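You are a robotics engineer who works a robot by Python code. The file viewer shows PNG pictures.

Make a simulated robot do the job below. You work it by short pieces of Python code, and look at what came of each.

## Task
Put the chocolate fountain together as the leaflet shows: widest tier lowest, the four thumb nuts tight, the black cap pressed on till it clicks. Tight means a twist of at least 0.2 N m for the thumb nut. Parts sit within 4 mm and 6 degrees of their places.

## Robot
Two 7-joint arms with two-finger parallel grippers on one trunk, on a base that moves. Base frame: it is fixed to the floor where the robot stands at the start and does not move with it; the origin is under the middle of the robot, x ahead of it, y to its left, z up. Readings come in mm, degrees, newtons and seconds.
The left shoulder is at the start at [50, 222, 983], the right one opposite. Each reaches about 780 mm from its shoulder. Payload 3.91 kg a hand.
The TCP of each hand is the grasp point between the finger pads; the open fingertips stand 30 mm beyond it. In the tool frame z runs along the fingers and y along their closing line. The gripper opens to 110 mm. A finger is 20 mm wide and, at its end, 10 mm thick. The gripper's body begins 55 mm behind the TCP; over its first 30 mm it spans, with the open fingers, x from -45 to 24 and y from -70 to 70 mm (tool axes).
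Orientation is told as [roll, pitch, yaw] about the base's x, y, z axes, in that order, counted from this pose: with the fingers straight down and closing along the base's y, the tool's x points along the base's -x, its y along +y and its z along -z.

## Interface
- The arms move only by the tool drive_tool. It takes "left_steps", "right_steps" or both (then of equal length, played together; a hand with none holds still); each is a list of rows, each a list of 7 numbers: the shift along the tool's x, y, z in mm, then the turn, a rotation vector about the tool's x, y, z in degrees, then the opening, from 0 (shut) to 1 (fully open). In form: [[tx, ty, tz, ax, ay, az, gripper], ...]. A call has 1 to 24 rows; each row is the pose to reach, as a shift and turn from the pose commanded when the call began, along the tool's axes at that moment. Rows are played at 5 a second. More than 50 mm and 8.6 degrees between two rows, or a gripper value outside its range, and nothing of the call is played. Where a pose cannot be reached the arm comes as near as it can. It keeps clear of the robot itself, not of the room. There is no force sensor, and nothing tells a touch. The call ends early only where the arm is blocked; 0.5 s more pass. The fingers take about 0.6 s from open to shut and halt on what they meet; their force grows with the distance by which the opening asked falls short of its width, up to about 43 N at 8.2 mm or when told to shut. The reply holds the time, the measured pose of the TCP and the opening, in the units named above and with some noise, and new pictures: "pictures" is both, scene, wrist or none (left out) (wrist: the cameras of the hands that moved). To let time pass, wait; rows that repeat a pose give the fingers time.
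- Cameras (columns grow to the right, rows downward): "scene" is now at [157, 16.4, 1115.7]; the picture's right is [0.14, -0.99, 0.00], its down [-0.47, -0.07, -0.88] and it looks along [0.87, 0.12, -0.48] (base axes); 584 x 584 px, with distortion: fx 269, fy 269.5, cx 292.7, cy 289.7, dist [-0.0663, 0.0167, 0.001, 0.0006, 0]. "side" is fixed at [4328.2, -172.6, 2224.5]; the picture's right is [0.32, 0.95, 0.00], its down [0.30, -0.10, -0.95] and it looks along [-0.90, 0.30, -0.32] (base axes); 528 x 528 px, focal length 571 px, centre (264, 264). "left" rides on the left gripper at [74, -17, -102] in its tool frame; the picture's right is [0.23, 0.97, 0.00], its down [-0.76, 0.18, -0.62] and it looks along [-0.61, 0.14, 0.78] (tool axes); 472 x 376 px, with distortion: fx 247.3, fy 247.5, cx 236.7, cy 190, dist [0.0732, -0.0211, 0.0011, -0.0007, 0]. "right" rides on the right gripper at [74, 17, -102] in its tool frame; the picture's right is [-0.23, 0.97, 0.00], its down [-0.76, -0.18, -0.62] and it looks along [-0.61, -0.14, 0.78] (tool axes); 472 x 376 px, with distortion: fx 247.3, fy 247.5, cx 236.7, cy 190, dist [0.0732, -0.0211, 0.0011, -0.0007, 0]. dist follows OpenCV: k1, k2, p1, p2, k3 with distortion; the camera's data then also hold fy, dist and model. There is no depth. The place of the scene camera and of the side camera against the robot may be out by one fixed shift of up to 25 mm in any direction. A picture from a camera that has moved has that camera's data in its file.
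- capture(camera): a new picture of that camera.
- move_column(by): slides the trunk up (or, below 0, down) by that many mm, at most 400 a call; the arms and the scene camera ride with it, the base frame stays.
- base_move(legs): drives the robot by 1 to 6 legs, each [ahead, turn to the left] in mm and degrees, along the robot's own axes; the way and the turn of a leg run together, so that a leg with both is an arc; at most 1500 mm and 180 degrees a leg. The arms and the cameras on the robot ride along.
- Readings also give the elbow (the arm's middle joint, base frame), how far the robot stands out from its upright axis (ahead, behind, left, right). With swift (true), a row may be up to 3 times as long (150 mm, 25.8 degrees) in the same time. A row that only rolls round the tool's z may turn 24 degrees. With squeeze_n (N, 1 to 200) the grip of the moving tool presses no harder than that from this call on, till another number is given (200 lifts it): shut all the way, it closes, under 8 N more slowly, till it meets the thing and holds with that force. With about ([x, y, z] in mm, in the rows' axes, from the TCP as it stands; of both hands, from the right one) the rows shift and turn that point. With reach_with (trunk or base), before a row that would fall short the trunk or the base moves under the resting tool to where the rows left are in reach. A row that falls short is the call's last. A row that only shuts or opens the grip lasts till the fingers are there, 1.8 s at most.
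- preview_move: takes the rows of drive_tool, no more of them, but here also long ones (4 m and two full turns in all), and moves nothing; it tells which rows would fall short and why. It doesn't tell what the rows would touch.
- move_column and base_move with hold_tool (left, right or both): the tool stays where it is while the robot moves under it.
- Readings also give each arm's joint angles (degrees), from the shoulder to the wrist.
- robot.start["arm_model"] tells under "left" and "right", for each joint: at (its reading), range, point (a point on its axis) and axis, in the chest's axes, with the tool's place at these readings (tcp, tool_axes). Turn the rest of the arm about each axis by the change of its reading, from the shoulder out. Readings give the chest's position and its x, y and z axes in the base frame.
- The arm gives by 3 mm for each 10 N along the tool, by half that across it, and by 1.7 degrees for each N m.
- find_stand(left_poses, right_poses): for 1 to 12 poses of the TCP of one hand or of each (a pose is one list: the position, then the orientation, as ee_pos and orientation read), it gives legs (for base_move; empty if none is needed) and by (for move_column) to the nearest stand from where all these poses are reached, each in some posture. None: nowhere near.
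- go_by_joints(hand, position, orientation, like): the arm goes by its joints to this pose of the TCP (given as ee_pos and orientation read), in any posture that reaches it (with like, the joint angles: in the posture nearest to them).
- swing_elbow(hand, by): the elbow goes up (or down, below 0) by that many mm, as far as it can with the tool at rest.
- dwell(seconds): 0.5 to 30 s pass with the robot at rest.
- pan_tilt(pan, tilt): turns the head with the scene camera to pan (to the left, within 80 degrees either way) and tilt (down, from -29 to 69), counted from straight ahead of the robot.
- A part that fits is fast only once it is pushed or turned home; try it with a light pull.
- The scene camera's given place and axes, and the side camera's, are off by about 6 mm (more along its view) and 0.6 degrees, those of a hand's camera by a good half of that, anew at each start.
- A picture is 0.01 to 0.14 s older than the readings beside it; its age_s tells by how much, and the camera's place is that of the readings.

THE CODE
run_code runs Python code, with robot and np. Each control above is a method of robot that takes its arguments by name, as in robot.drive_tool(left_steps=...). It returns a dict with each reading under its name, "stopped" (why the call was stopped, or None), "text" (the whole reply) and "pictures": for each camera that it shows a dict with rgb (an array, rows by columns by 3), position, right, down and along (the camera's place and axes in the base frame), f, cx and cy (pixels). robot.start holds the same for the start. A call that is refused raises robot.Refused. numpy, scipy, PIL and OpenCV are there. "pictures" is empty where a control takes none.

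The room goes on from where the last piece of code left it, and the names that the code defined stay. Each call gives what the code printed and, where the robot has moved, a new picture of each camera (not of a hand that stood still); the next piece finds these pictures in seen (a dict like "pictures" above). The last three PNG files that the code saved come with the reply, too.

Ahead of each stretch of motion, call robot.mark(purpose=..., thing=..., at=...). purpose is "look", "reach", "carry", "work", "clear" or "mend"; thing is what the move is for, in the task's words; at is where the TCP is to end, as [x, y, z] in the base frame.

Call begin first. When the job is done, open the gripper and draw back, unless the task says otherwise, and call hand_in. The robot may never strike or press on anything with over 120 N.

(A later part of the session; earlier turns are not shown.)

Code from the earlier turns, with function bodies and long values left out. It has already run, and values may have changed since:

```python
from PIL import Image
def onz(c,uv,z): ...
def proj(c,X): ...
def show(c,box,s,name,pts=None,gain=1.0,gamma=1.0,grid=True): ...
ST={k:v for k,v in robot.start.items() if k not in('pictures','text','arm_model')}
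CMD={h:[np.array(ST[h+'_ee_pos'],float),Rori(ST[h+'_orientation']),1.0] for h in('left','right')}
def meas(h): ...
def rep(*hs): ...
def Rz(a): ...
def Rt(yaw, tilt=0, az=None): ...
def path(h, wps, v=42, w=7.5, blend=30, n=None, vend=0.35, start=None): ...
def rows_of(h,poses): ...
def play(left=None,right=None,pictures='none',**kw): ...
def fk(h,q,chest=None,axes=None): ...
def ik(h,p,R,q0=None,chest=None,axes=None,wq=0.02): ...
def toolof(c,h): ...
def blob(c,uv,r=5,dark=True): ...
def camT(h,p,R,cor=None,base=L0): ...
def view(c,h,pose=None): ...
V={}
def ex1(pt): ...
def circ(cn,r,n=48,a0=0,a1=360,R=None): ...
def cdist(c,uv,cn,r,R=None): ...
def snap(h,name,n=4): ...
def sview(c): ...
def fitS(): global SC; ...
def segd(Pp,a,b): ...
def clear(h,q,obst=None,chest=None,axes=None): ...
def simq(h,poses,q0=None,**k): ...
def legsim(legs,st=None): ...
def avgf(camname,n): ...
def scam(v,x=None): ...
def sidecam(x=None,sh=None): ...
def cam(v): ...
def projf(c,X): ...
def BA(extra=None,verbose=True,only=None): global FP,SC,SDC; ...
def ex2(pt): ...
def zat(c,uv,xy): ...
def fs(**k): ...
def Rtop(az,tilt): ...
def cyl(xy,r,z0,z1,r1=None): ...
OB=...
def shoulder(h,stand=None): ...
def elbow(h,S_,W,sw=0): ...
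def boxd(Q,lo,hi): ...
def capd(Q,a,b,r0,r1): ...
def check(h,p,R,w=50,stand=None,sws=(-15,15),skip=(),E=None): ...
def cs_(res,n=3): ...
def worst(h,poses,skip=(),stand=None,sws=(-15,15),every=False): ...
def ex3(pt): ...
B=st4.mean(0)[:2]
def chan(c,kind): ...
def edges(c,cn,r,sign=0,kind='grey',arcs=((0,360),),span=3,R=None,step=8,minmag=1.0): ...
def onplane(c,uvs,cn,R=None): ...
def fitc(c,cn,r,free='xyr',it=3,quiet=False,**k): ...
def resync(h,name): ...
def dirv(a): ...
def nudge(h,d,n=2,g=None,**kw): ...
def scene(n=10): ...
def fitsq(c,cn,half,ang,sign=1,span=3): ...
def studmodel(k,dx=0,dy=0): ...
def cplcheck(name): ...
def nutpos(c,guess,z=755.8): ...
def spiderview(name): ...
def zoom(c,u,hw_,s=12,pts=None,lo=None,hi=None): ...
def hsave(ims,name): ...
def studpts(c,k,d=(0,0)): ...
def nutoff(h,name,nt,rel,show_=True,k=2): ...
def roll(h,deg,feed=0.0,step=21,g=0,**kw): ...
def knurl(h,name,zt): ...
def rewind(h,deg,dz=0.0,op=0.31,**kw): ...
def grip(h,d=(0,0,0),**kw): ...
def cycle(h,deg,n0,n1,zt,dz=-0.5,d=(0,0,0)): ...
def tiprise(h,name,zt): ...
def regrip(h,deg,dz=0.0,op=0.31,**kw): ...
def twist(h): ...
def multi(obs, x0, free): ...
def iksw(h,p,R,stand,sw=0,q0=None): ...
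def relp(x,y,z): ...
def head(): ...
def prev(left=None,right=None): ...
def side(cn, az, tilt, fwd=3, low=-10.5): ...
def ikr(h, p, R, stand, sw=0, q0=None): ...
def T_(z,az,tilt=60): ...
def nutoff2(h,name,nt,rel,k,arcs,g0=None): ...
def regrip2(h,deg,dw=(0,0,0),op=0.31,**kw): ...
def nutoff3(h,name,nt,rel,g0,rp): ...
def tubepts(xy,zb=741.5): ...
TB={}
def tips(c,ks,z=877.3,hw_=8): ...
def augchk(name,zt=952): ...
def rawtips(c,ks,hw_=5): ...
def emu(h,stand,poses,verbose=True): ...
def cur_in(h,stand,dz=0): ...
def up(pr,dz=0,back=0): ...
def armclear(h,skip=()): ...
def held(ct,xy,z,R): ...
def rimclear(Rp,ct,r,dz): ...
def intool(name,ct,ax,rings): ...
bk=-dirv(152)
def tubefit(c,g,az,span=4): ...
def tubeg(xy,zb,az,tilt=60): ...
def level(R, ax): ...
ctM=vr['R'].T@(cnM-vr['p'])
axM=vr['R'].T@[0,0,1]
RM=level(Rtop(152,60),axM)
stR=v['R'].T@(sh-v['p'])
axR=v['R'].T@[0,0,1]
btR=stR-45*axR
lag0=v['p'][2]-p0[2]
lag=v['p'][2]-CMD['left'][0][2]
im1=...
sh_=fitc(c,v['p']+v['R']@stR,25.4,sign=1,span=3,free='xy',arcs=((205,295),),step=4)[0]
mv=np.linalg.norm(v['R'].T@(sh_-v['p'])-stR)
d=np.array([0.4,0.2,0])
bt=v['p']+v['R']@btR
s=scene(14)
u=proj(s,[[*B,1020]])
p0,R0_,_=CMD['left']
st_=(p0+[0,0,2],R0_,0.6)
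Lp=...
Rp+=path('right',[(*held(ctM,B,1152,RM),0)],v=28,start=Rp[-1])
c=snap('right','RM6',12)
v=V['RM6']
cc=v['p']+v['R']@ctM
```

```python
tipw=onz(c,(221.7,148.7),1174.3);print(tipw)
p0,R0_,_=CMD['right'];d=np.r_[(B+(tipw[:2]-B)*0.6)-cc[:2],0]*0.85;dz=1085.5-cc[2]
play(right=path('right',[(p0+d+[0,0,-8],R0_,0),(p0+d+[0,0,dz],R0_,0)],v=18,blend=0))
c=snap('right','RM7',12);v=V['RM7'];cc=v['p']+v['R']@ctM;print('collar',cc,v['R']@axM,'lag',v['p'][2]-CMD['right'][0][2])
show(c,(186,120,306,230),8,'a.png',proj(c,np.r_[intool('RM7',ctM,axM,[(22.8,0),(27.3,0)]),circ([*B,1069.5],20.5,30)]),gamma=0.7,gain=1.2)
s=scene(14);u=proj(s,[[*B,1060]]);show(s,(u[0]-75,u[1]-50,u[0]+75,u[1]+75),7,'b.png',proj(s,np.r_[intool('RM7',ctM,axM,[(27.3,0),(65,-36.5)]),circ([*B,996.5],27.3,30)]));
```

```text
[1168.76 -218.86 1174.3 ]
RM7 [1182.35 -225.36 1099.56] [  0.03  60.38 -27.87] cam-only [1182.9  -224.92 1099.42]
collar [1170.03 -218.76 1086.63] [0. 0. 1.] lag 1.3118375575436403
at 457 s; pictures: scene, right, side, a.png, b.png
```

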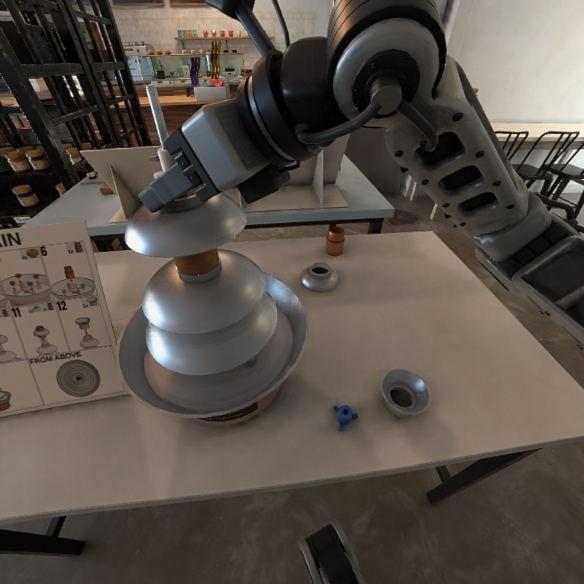

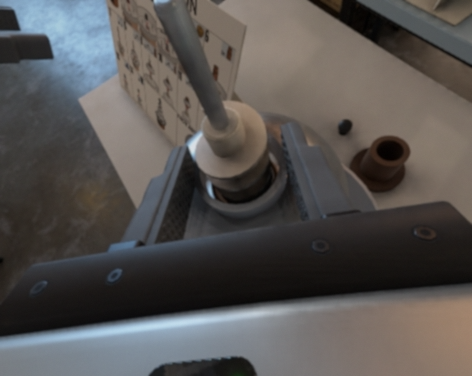

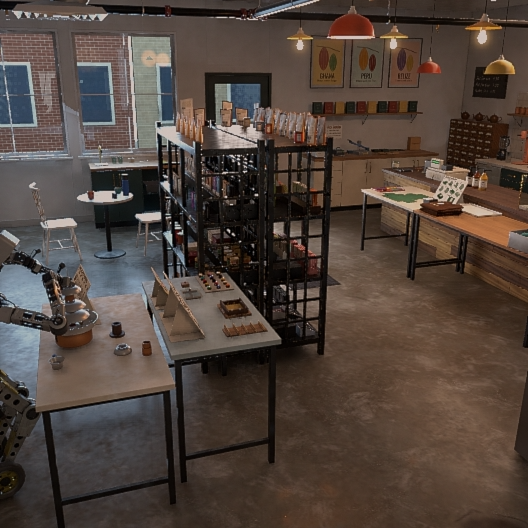

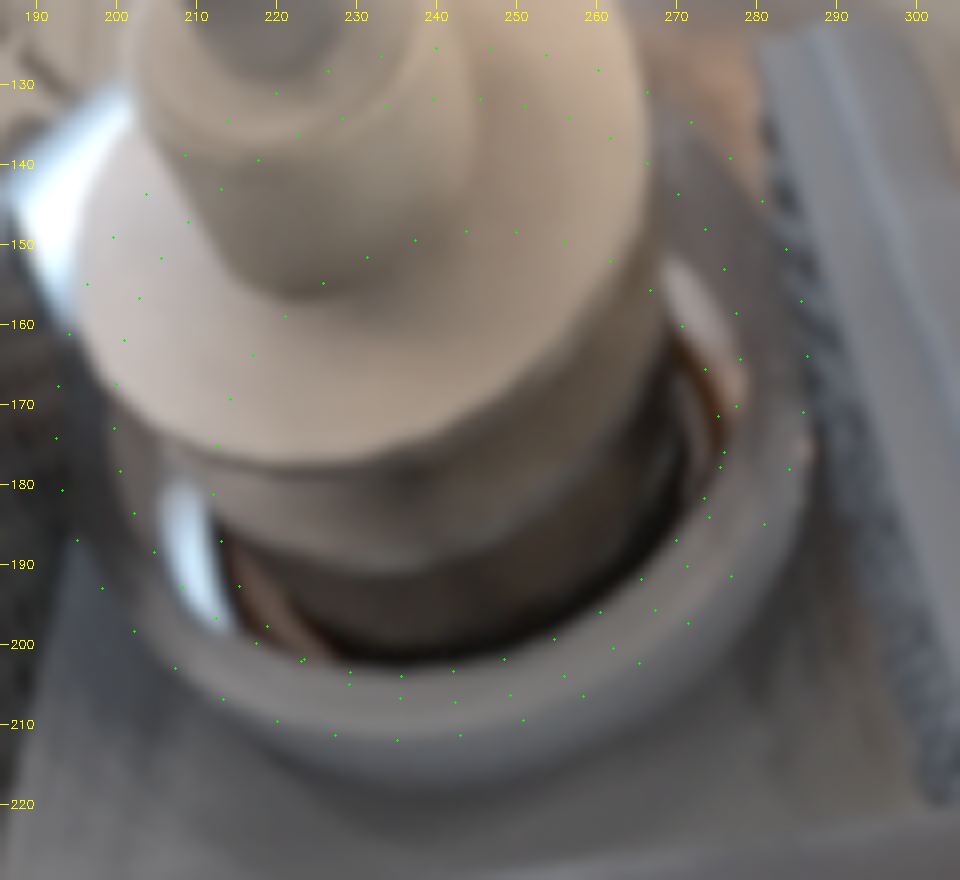

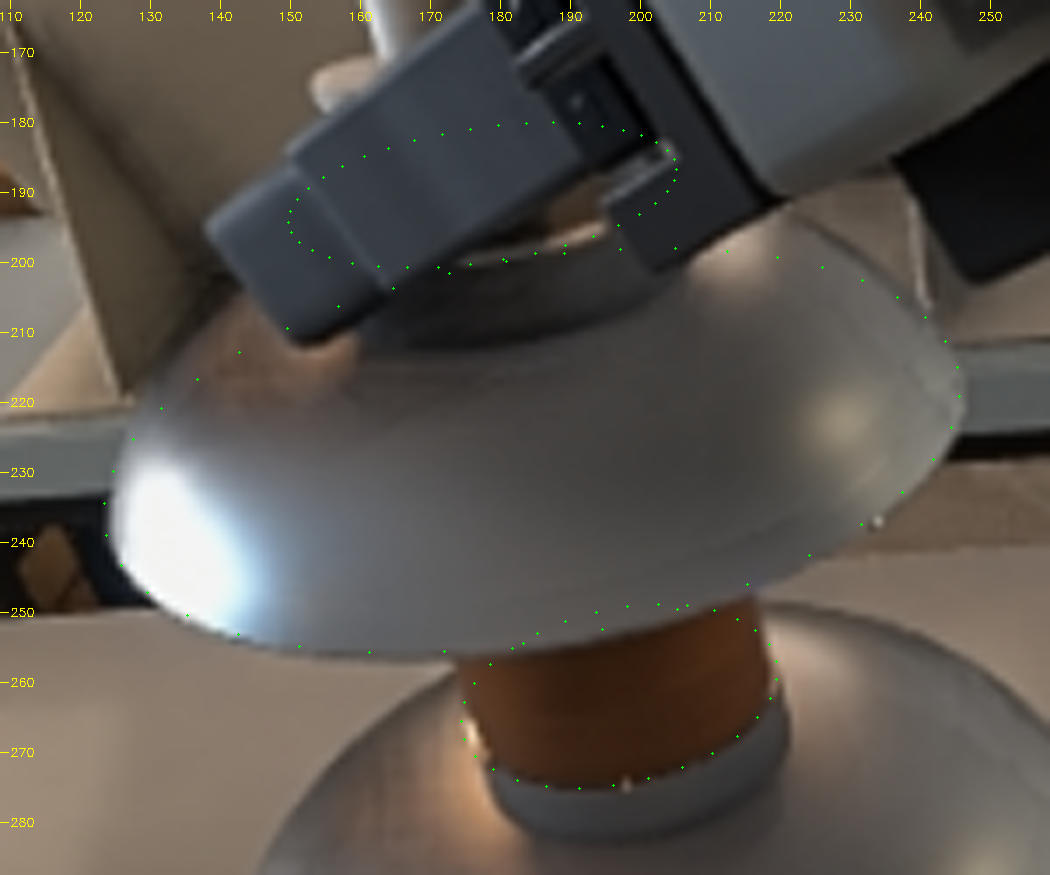

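```python
p0,R0_,_=CMD['right'];d=np.r_[B-cc[:2],0]*0.8;lag0=v['p'][2]-p0[2]
play(right=[(p0+d+[0,0,-z],R0_,0) for z in(2,5,9,14)])
c=snap('right','RM8',6);v=V['RM8'];cc=v['p']+v['R']@ctM;lag=v['p'][2]-CMD['right'][0][2];print('collar',cc,lag0,lag)
im1=show(c,(166,90,346,230),4,None,proj(c,intool('RM8',ctM,axM,[(22.8,0),(27.3,0),(65,-36.5)])),gamma=0.7,gain=1.2)
if lag-lag0<2.2:
    p0,R0_,_=CMD['right'];dz=cc[2]-1052.5
    play(right=[(p0+[0,0,-dz*f],R0_,0) for f in(.33,.66,.9,1)])
    c=snap('right','RM9',8);v=V['RM9'];cc=v['p']+v['R']@ctM;print('collar',cc,v['p'][2]-CMD['right'][0][2])
Image.fromarray(np.hstack([im1,show(c,(166,90,346,230),4,None,proj(c,intool('RM9' if 'RM9' in V else 'RM8',ctM,axM,[(22.8,0),(27.3,0),(65,-36.5)])),gamma=0.7,gain=1.2)])).save('a.png')
```

```text
RM8 [1181.16 -223.54 1085.74] [ -0.09  60.4  -27.99] cam-only [1180.73 -223.48 1085.59]
collar [1168.84 -216.95 1072.81] 1.3118375575436403 1.4956244409647752
RM9 [1180.96 -223.   1067.16] [  0.12  60.55 -27.81] cam-only [1181.43 -222.7  1067.13]
collar [1168.62 -216.37 1054.27] 3.2282250559599106
at 459 s; pictures: scene, right, side, a.png
```

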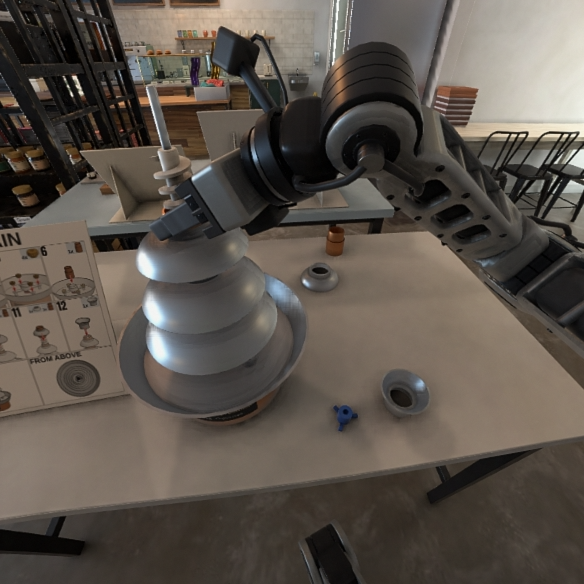

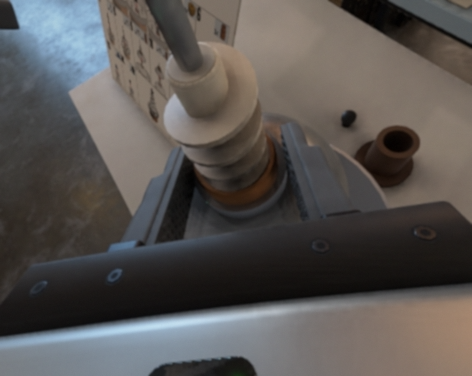

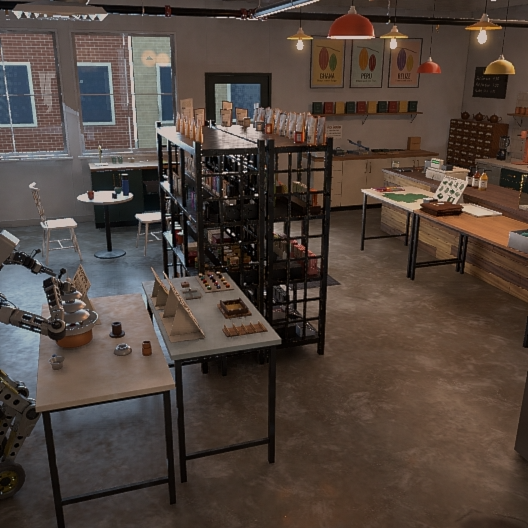

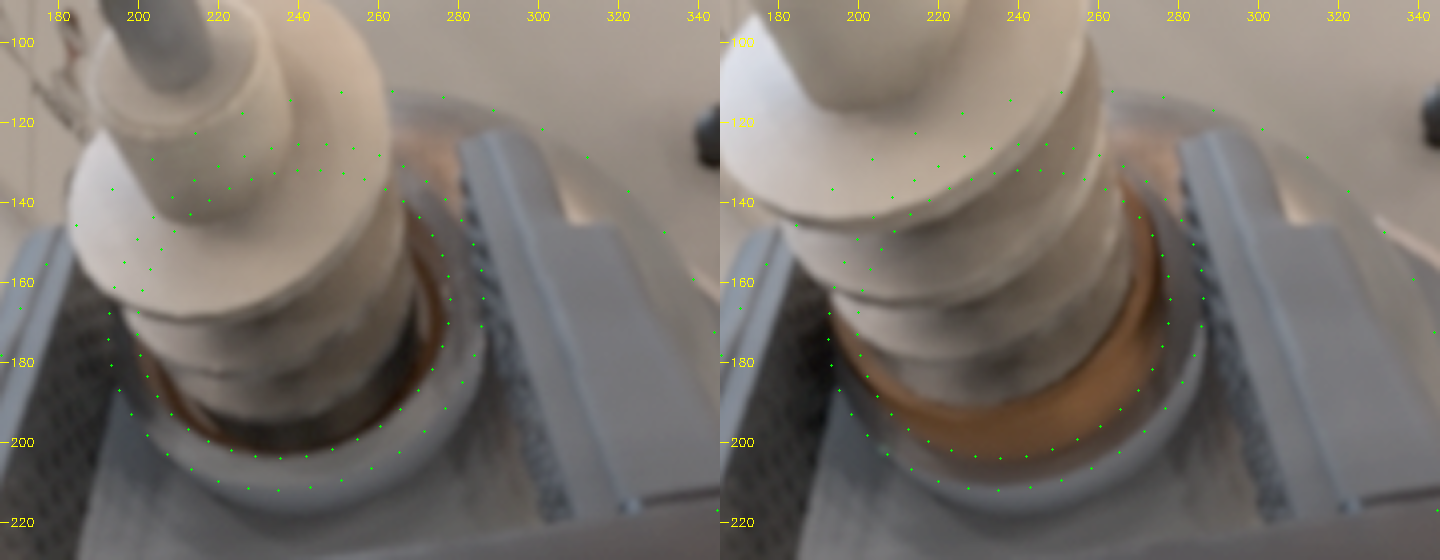

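```python
robot.mark(purpose='clear',thing='third tier',at=[1233,-251,1090])
p0,R0_,_=CMD['right'];play(right=[(p0+[0,0,2.5],R0_,0.66)])
OB['tier3']=np.r_[cyl(B,65,1018,1033,50),cyl(B,50,1033,1042,28),cyl(B,27.3,1042,1054)]
gB=tubeg(TB['tubeB'],741.5,93);preB=gB[0]-28*dirv(93)+[0,0,42]
Rp=path('right',[(p0+58*bk+[0,0,26],R0_,0.66),([1370,-150,1060],Rtop(122,60),0.66),([1445,40,950],Rtop(96,60),0.64),(preB,gB[1],0.62)],v=38,blend=25)
worst('right',Rp,sws=(-60,-30,10));r=prev(right=Rp+[(*gB,0.6)]);assert 'every row' in r['text']
print(cs_(check('right',*gB,66,sws=(-90,-60,-30,10),skip=('tubeB',)),4))
robot.mark(purpose='reach',thing='tube',at=[float(x) for x in gB[0].round()])
play(right=Rp);armclear('right')
c=snap('right','RV1',10);v=V['RV1'];sh,tp=tubefit(c,TB['tubeB'],93,6)
show(c,(166,70,316,240),5,'a.png',proj(c,np.r_[circ([*sh[:2],813.8],19.5,30),circ(sh,25.4,30),circ([*sh[:2],741.5],25.4,30)]),gamma=0.7)
s=scene(14);V['S_11']=s;u=proj(s,[[*B,1030]]);show(s,(u[0]-90,u[1]-170,u[0]+100,u[1]+140),3.5,'b.png',proj(s,np.r_[circ([*B,1054],27.3,30),circ([*B,1017.5],65,50),circ([*B,956.5],80,50),circ([*B,896],94,50),circ([*B,1069],20.5,20),[[*B,1174.3],[*B,1126.5]]]));
```

```text
d 244..521 pitch 97 | tier3:fing 8@0 tube3:fing 12@0 auger2:fing 16@0 tubeB:fing 24@16 tube2:fing 43@0
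PREVIEW every row is in reach
d560 pitch28 small:body 22 crown:upper 60 table 61 bowl:fore 87
elbow [1573.1 -313.5  949.8] d523 pitch36 tubeB:fing 24 small:body 62 table 105 crown:upper 108 forearm-table 143
RV1 [1456.08  119.73  856.39] [  0.36  59.81 -86.61] cam-only [1457.45  120.25  855.59]
circle [1455.23  154.16  786.5 ] r 25.40 n 26 rms 0.08
circle [1454.84  155.5   812.  ] r 19.70 n 54 rms 0.62
at 464 s; pictures: scene, right, side, a.png, b.png
```

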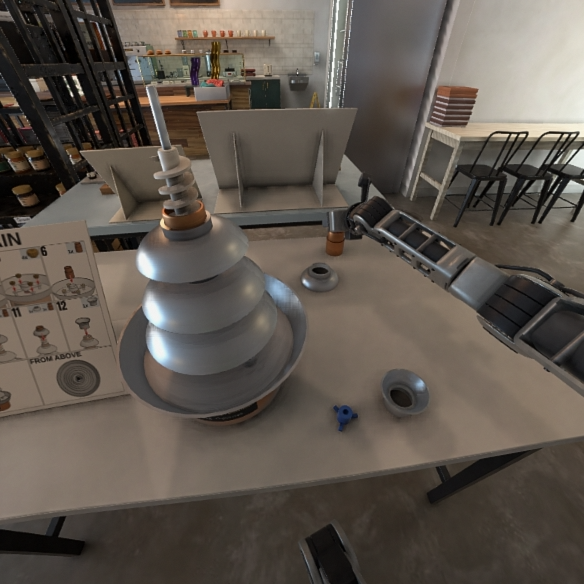

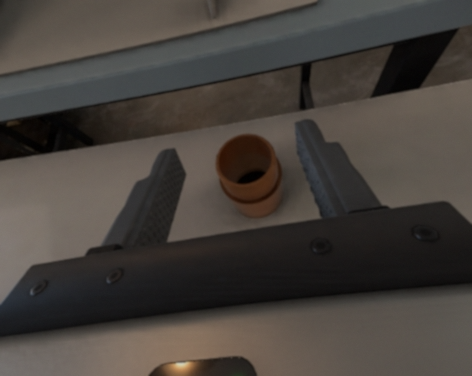

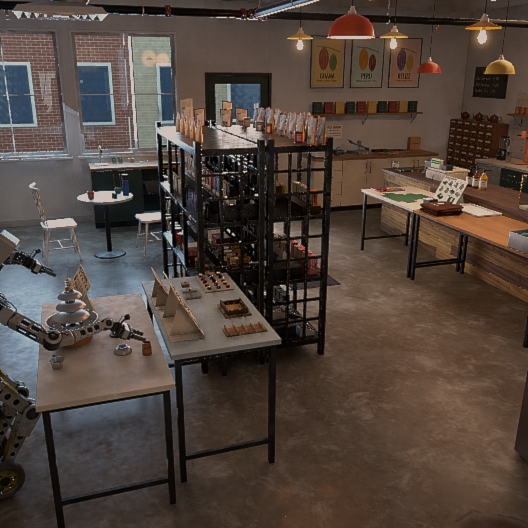

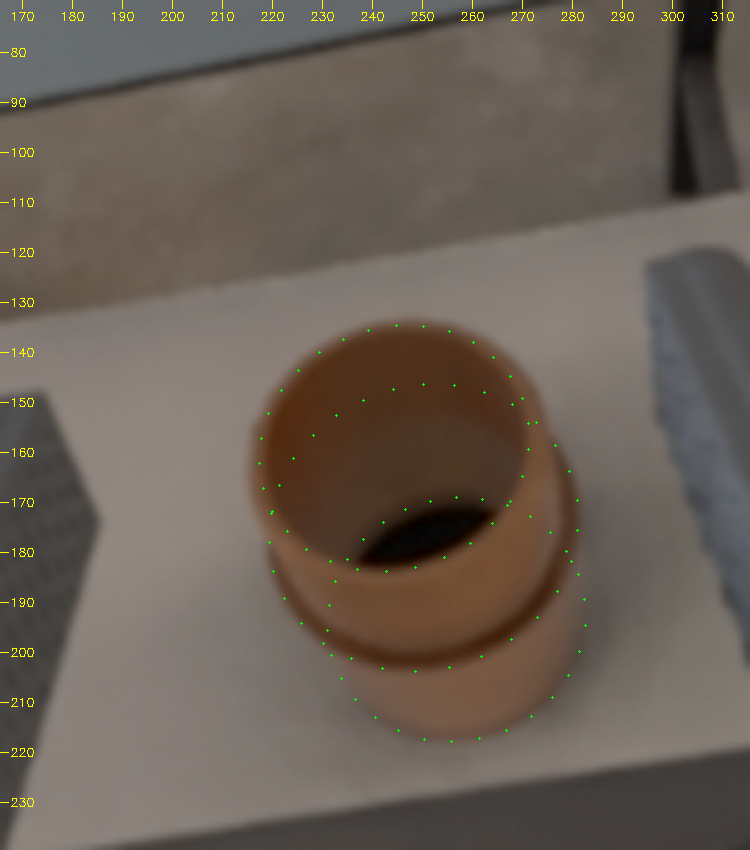

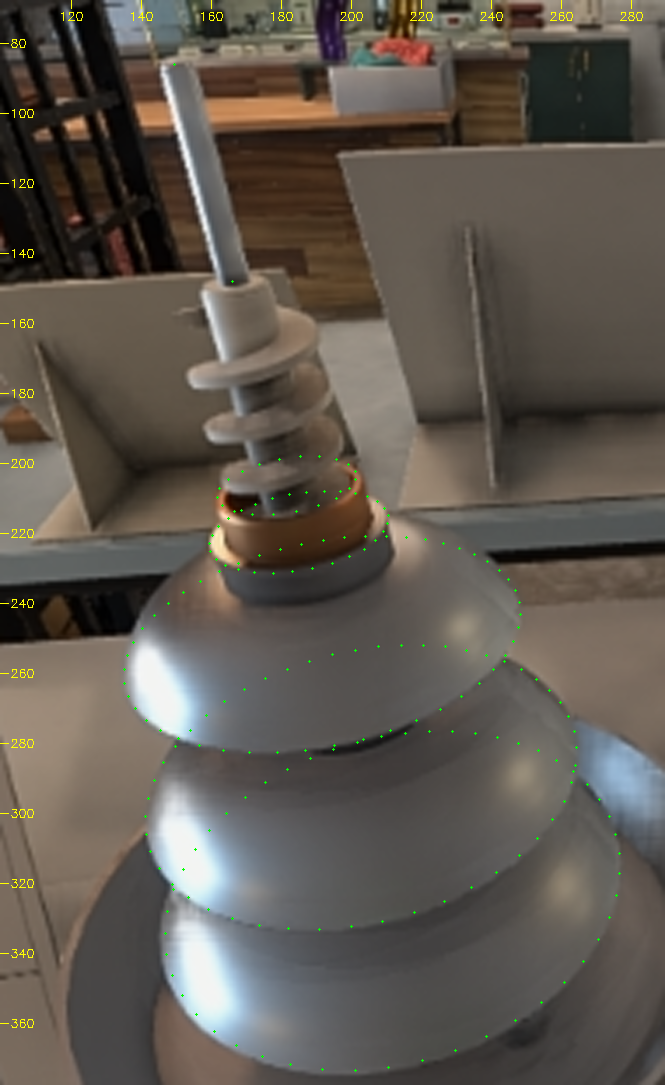

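```python
import inspect
print(sh, CMD['right'][0], meas('right')[0] if True else None)
print(OB.keys() if hasattr(OB,'keys') else OB)
```

```text
[1455.23  154.16  786.5 ] [1453.91  116.79  855.16] [1454.7  119.2  857.2]
dict_keys(['leaf', 'bowl', 'studs', 'holder', 'tubeB', 'small', 'crown', 'cap', 'blue', 'spider', 'nuts', 'tube1', 'auger2', 'tier1', 'tube2', 'tier2', 'tube3', 'tier3'])
at 464 s; pictures: none, as the robot has not moved
```

```python
resync('right','RV1')
c=cam(V['RV1'])
sh1,tp1=tubefit(c,sh,93)
gB=tubeg(sh,741.5,93);print(gB[0],CMD['right'])
qq=path('right',[(gB[0]-10*dirv(93)+[0,0,9],gB[1],0.58),(gB[0],gB[1],0.56)],v=24,blend=12)
worst('right',qq,skip=('tubeB',));print(prev(right=qq)['text'])
show(c,(0,0,472,376),2,'a.png',np.r_[proj(c,circ(sh,25.4,40)),proj(c,circ([sh[0],sh[1],812],19.7,40))])
for k,v in OB.items(): print(k,np.shape(v))
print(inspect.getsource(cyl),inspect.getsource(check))
```

```text
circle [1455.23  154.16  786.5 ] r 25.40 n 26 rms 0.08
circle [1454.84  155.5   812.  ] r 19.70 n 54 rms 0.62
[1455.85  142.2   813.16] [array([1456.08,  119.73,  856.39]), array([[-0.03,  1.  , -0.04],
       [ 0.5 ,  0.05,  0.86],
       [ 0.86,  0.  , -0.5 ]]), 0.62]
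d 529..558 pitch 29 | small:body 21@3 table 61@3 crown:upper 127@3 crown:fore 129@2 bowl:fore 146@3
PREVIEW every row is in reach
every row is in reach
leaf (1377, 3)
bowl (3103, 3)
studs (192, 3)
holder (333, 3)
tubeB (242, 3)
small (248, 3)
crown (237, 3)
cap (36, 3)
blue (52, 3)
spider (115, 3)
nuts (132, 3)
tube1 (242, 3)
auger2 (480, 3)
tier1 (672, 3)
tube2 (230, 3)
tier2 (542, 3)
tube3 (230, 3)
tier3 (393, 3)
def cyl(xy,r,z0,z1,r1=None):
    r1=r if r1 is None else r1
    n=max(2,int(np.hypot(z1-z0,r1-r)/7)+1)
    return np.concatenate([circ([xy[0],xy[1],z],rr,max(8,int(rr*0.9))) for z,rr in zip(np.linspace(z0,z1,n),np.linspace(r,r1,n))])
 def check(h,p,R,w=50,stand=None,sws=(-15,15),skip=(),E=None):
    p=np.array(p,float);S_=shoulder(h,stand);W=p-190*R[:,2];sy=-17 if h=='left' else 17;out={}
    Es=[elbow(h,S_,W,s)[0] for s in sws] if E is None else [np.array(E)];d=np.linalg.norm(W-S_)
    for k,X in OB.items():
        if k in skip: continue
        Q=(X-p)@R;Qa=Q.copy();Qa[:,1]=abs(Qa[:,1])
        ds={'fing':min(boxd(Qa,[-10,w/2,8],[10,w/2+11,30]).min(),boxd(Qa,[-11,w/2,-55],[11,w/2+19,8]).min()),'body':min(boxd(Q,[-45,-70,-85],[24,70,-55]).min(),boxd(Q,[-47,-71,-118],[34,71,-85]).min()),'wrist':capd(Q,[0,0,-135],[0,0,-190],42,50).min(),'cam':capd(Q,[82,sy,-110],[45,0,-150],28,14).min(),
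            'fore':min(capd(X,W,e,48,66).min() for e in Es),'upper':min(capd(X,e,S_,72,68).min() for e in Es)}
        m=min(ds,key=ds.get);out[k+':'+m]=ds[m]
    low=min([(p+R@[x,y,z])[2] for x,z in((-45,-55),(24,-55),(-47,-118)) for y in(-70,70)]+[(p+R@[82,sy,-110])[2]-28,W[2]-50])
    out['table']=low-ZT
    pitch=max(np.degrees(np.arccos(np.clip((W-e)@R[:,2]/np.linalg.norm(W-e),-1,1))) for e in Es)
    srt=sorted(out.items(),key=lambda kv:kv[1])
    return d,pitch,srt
at 464 s; pictures: scene, side, a.png
```

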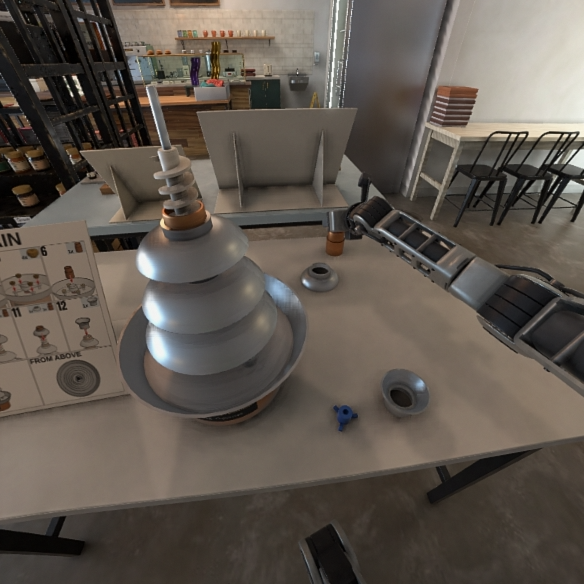

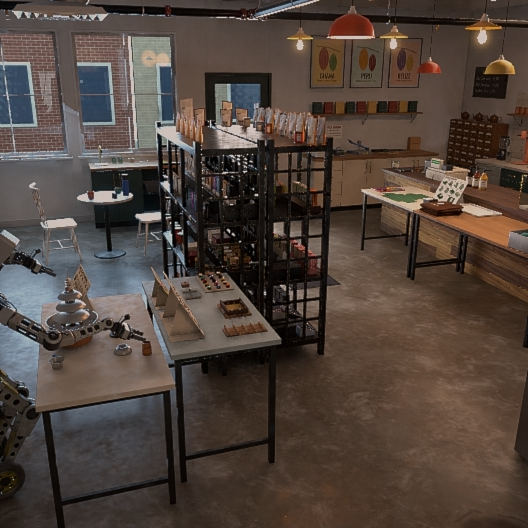

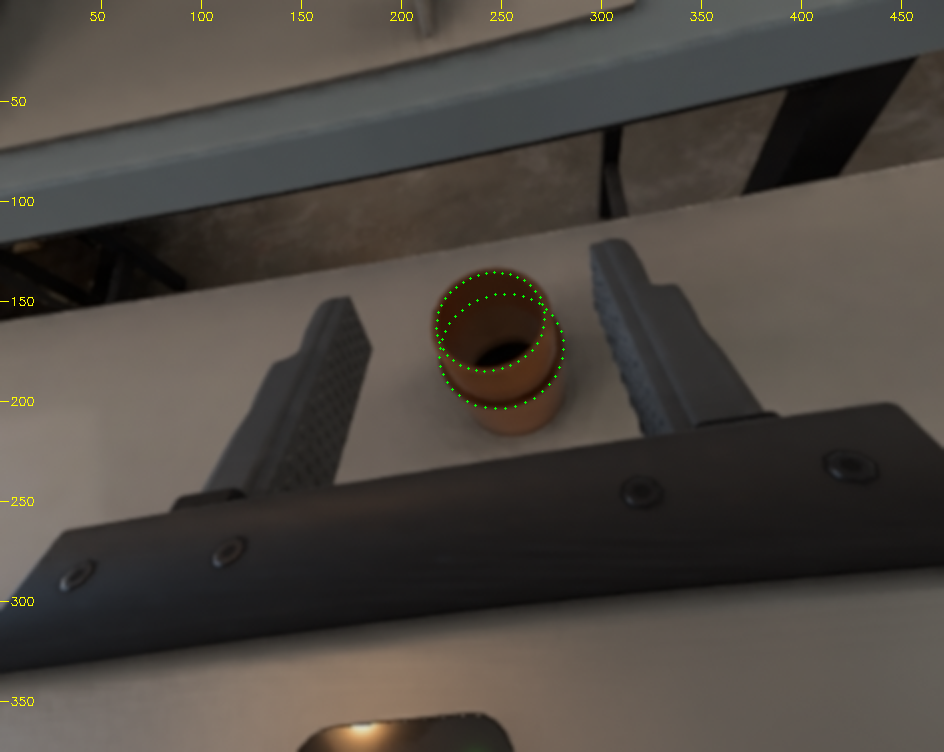

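```python
r=play(right=qq)
c=snap('right','RV2')
sh2,tp2=tubefit(c,sh,93)
v=V['RV2'];cur=v['R'].T@(sh2-v['p']);want=gB[1].T@(np.array([sh[0],sh[1],786.5])-gB[0])
print(cur,want,cur-want)
armclear('right',skip=('tubeB',))
show(c,(120,40,380,280),3,'a.png',proj(c,circ(sh2,25.4,40)))
```

```text
RV2 [1455.64  141.89  814.24] [ -0.34  59.86 -87.17] cam-only [1455.18  141.77  814.27]
circle [1455.88  154.23  786.5 ] r 25.40 n 26 rms 0.08
circle [1455.57  155.76  812.  ] r 19.70 n 54 rms 0.50
[-17.8    1.    24.57] [-17.1    0.    23.71] [-0.71  1.    0.86]
elbow [1537.3 -298.7  948.5] d557 pitch25 small:body 23 table 62 crown:upper 94 bowl:fore 139 forearm-table 121
at 465 s; pictures: scene, right, side, a.png
```

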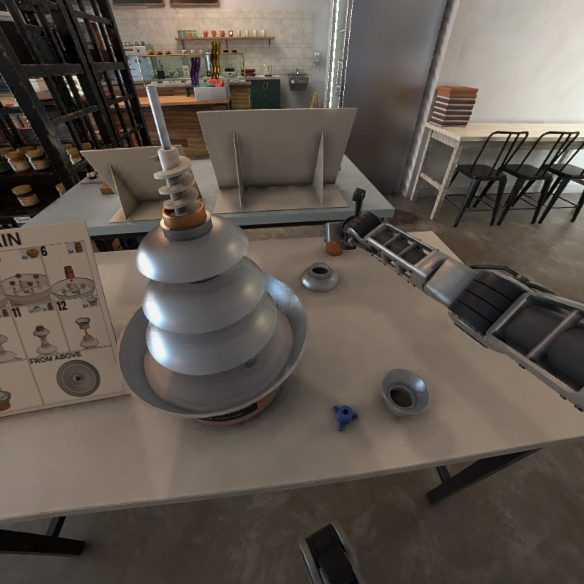

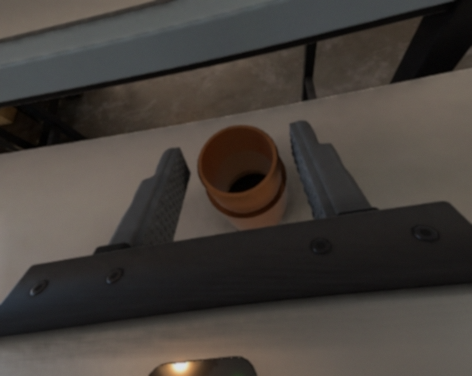

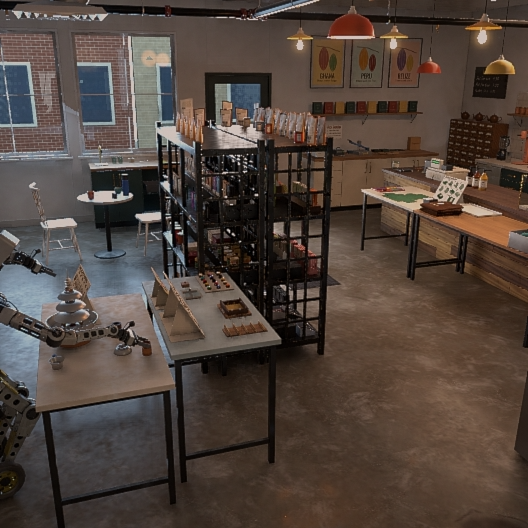

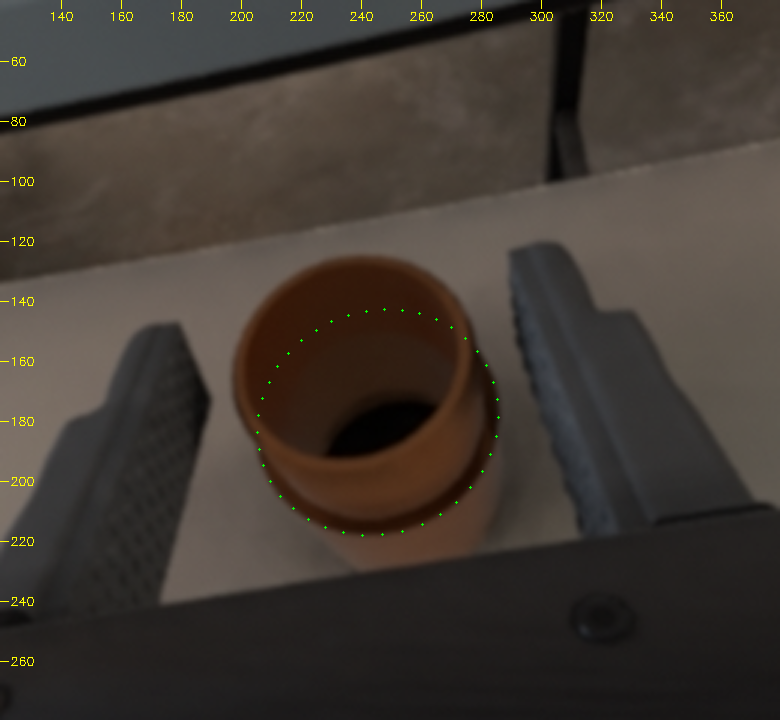

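```python
r=grip('right',(cur-want)*0.8)
print(ST['right_width'])
c=snap('right','RV3');v=V['RV3']
sh3=fitc(c,sh2,25.4,sign=1,span=3,free='xy',arcs=((93+135,93+225),),step=5)[0]
tp3=fitc(c,[sh3[0],sh3[1],812],19.7,sign=1,span=2.5,free='xy',step=6)[0]
st=v['R'].T@(sh3-v['p']);ax=v['R'].T@np.array([0,0,1.]);bt=st-45*ax;print(st,ax,bt)
show(c,(120,40,380,280),3,'a.png',proj(c,intool('RV3',st,ax,[(25.4,0),(22,27.5),(25.4,-45)])))
R1=level(Rtop(152,60),ax);p0=CMD['right'][0]
qq=path('right',[(p0+[0,0,75],None,0),([1400,-20,1120],Rtop(118,60),0),([1270,-160,1290],Rtop(140,60),0),(*held(bt,B,1195,R1),0)],v=46,blend=45)
OB.pop('tubeB',None)
worst('right',qq);print(prev(right=qq)['text'])
for p,R,g in qq: b=p+R@bt;print(b.round(0),round(np.hypot(*(b[:2]-B[:2]))))
```

```text
44.1
RV3 [1455.46  141.76  813.91] [ -0.22  60.3  -87.02] cam-only [1455.31  141.83  813.61]
circle [1454.85  154.38  786.5 ] r 25.40 n 18 rms 0.04
circle [1454.35  155.91  812.  ] r 19.70 n 48 rms 0.54
[-17.55   0.15  24.55] [ 0.87 -0.   -0.5 ] [-56.64   0.23  46.84]
d 385..550 pitch 72 | small:body 46@0 auger2:fing 69@16 table 87@0 crown:upper 140@0 auger2:body 145@11
PREVIEW every row is in reach
every row is in reach
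[1456.  155.  767.] 471
[1455.  151.  812.] 467
[1447.  130.  850.] 445
[1437.  104.  887.] 419
[1427.   78.  924.] 393
[1417.   52.  961.] 367
[1408.   26.  998.] 341
[1397.    0. 1034.] 316
[1379.  -25. 1067.] 285
[1355.  -51. 1098.] 250
[1331.  -77. 1128.] 215
[1307. -102. 1158.] 180
[1283. -128. 1189.] 146
[1257. -154. 1212.] 109
[1221. -180. 1208.] 64
[1184. -207. 1199.] 18
[1169. -218. 1195.] 0
at 466 s; pictures: scene, right, side, a.png
```

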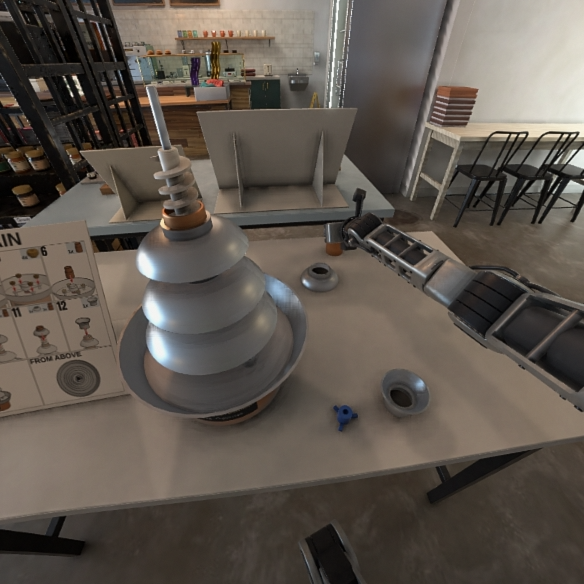

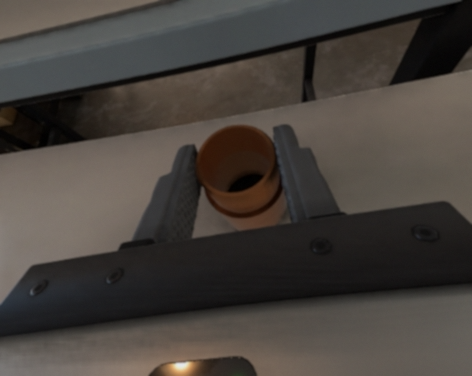

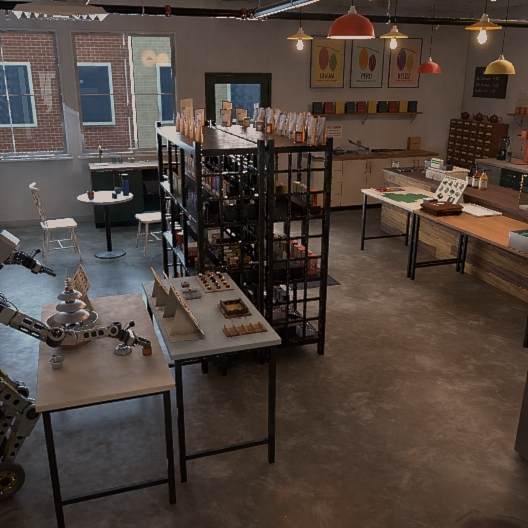

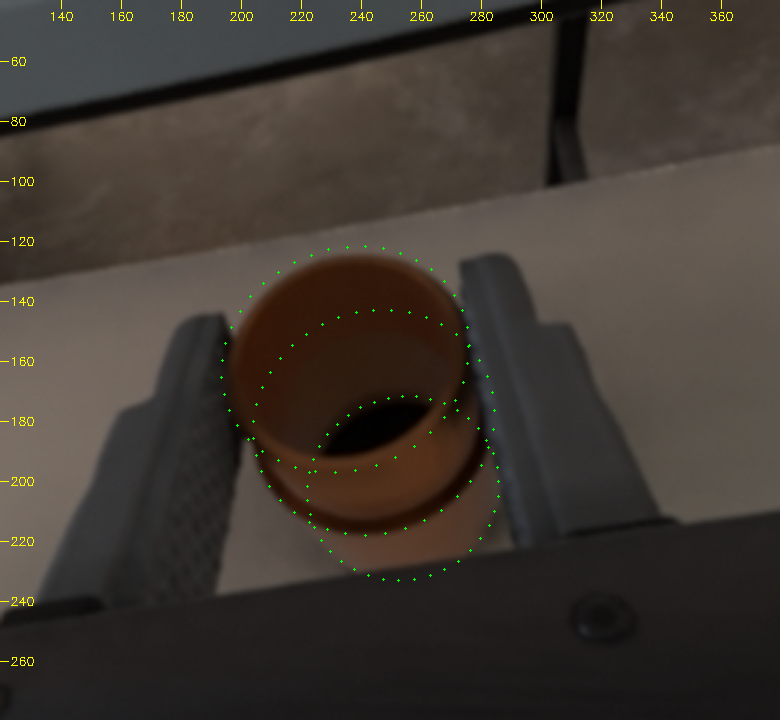

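```python
robot.mark(purpose='carry',thing='tube',at=[float(x) for x in held(bt,B,1054,R1)[0]])
r=play(right=qq)
c=snap('right','RV4');v=V['RV4']
print(ST['right_width'],v['p']+v['R']@bt,v['R']@ax,ST['chest position'])
armclear('right')
show(c,(120,40,380,280),3,'a.png',np.r_[proj(c,intool('RV4',st,ax,[(25.4,0),(22,27.5)])),proj(c,np.array([[B[0],B[1],1174.3]])),proj(c,circ([B[0],B[1],1069],22,30))])
```

```text
RV4 [1181.77 -225.56 1267.37] [ -0.33  60.47 -28.43] cam-only [1181.95 -224.81 1266.84]
44.1 [1170.47 -219.48 1195.  ] [ 0. -0.  1.] [1262.8, -663.5, 1097.0]
elbow [1497.5 -253.5 1133.1] d382 pitch91 auger2:fing 72 tube3:fing 175 tier3:fing 190 tube2:fing 234 forearm-table 326
Traceback (most recent call last):
  File "code200", line 6, in <module>
    show(c,(120,40,380,280),3,'a.png',np.r_[proj(c,intool('RV4',st,ax,[(25.4,0),(22,27.5)])),proj(c,np.array([[B[0],B[1],1174.3]])),proj(c,circ([B[0],B[1],1069],22,30))])
                                      ~~~~~^^^^^^^^^^^^^^^^^^^^^^^^^^^^^^^^^^^^^^^^^^^^^^^^^^^^^^^^^^^^^^^^^^^^^^^^^^^^^^^^^^^^^^^^^^^^^^^^^^^^^^^^^^^^^^^^^^^^^^^^^^^^^^
ValueError: all the input arrays must have same number of dimensions, but the array at index 0 has 2 dimension(s) and the array at index 1 has 1 dimension(s)
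at 470 s; pictures: scene, right, side
```

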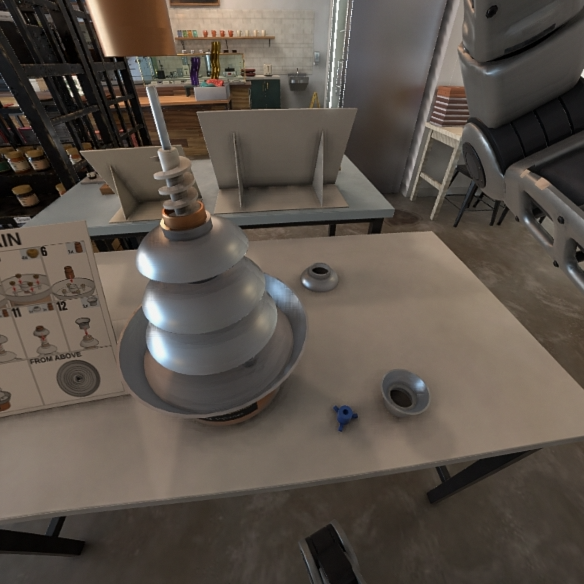

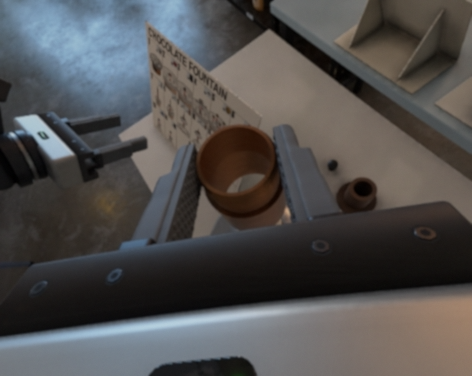

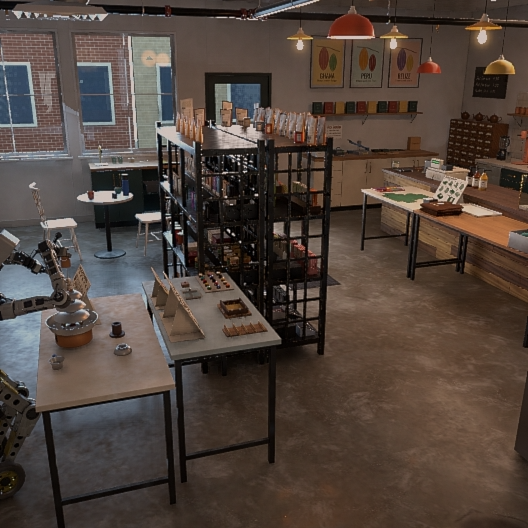

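```python
resync('right','RV4')
qq=path('right',[(*held(bt,B,1136,R1),0)],v=22)
r=play(right=qq)
c=snap('right','RV5');v=V['RV5']
b=v['p']+v['R']@bt;print(b,v['R']@ax)
pt=proj(c,np.array([B[0],B[1],1174.3]));print(pt)
show(c,(190,110,300,230),7,'a.png',np.vstack([proj(c,intool('RV5',st,ax,[(25.4,0),(22,27.5)])),pt]),gain=1.6)
```

```text
RV5 [1180.53 -223.64 1209.58] [ -0.43  60.52 -28.57] cam-only [1180.65 -223.49 1209.77]
[1169.14 -217.58 1137.22] [ 0. -0.  1.]
[244.05 183.33]
at 471 s; pictures: scene, right, side, a.png
```

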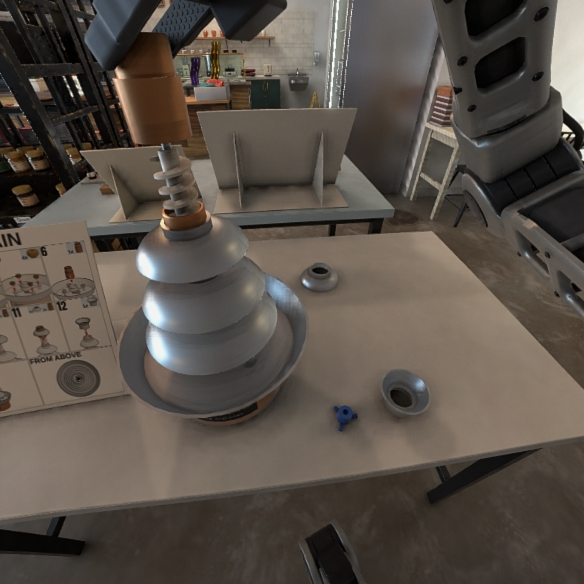

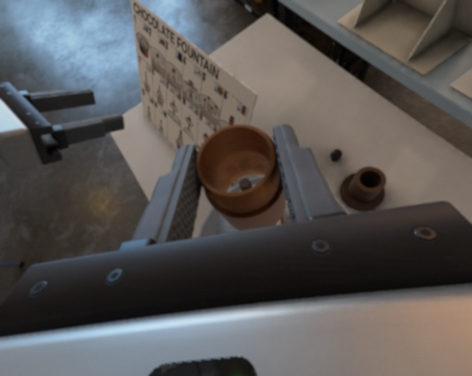

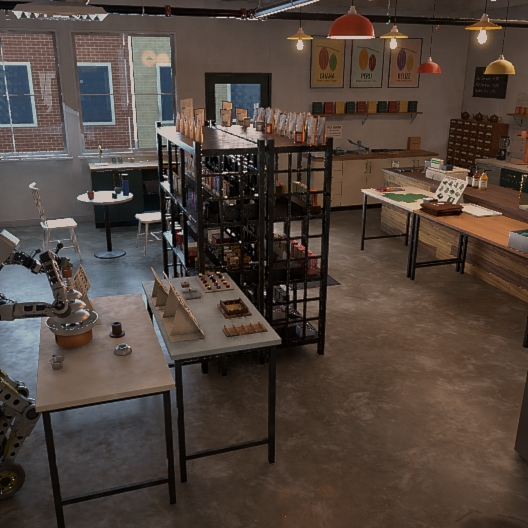

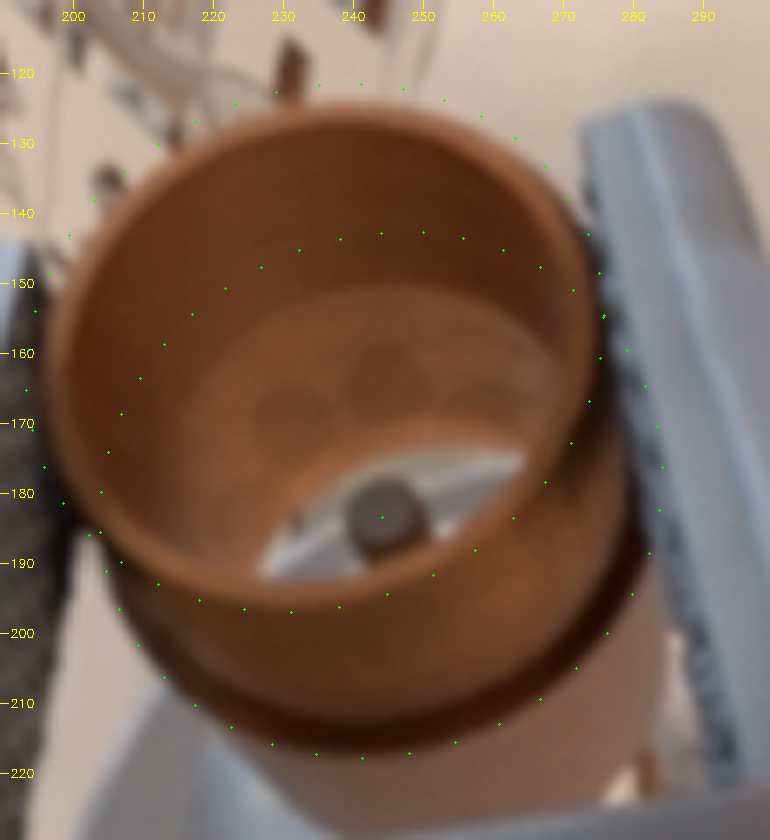

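```python
pin=onz(c,(245,183.0),1174.5);axw=v['R']@ax;on=b+axw*(1174.5-b[2])/axw[2];e=(pin-on);e[2]=0;print(pin,on,e)
p0,R,_=CMD['right'];p0=p0+0.8*e
zs=[5,10,15,20,28,40,52,60.5]
r=play(right=[(p0-[0,0,z],R,0) for z in zs])
c=snap('right','RV6');v=V['RV6'];b=v['p']+v['R']@bt;print(b,v['R']@ax,CMD['right'][0],ST['right_width'])
pt=proj(c,np.array([B[0],B[1],1174.3]));print(pt)
show(c,(170,60,310,230),5,'a.png',np.vstack([proj(c,intool('RV6',st,ax,[(25.4,0),(22,27.5)])),pt]),gain=1.4)
cs=scene(3);show(cs,(120,60,260,260),4,'b.png')
```

```text
[1169.53 -217.55 1174.5 ] [1169.3  -217.59 1174.5 ] [0.23 0.04 0.  ]
RV6 [1179.23 -224.01 1147.76] [ -0.38  60.55 -28.43] cam-only [1178.86 -224.91 1147.72]
[1167.82 -217.92 1075.41] [ 0. -0.  1.] [1180.51 -224.13 1147.91] 44.1
[220.74 129.19]
at 473 s; pictures: scene, right, side, a.png, b.png
```

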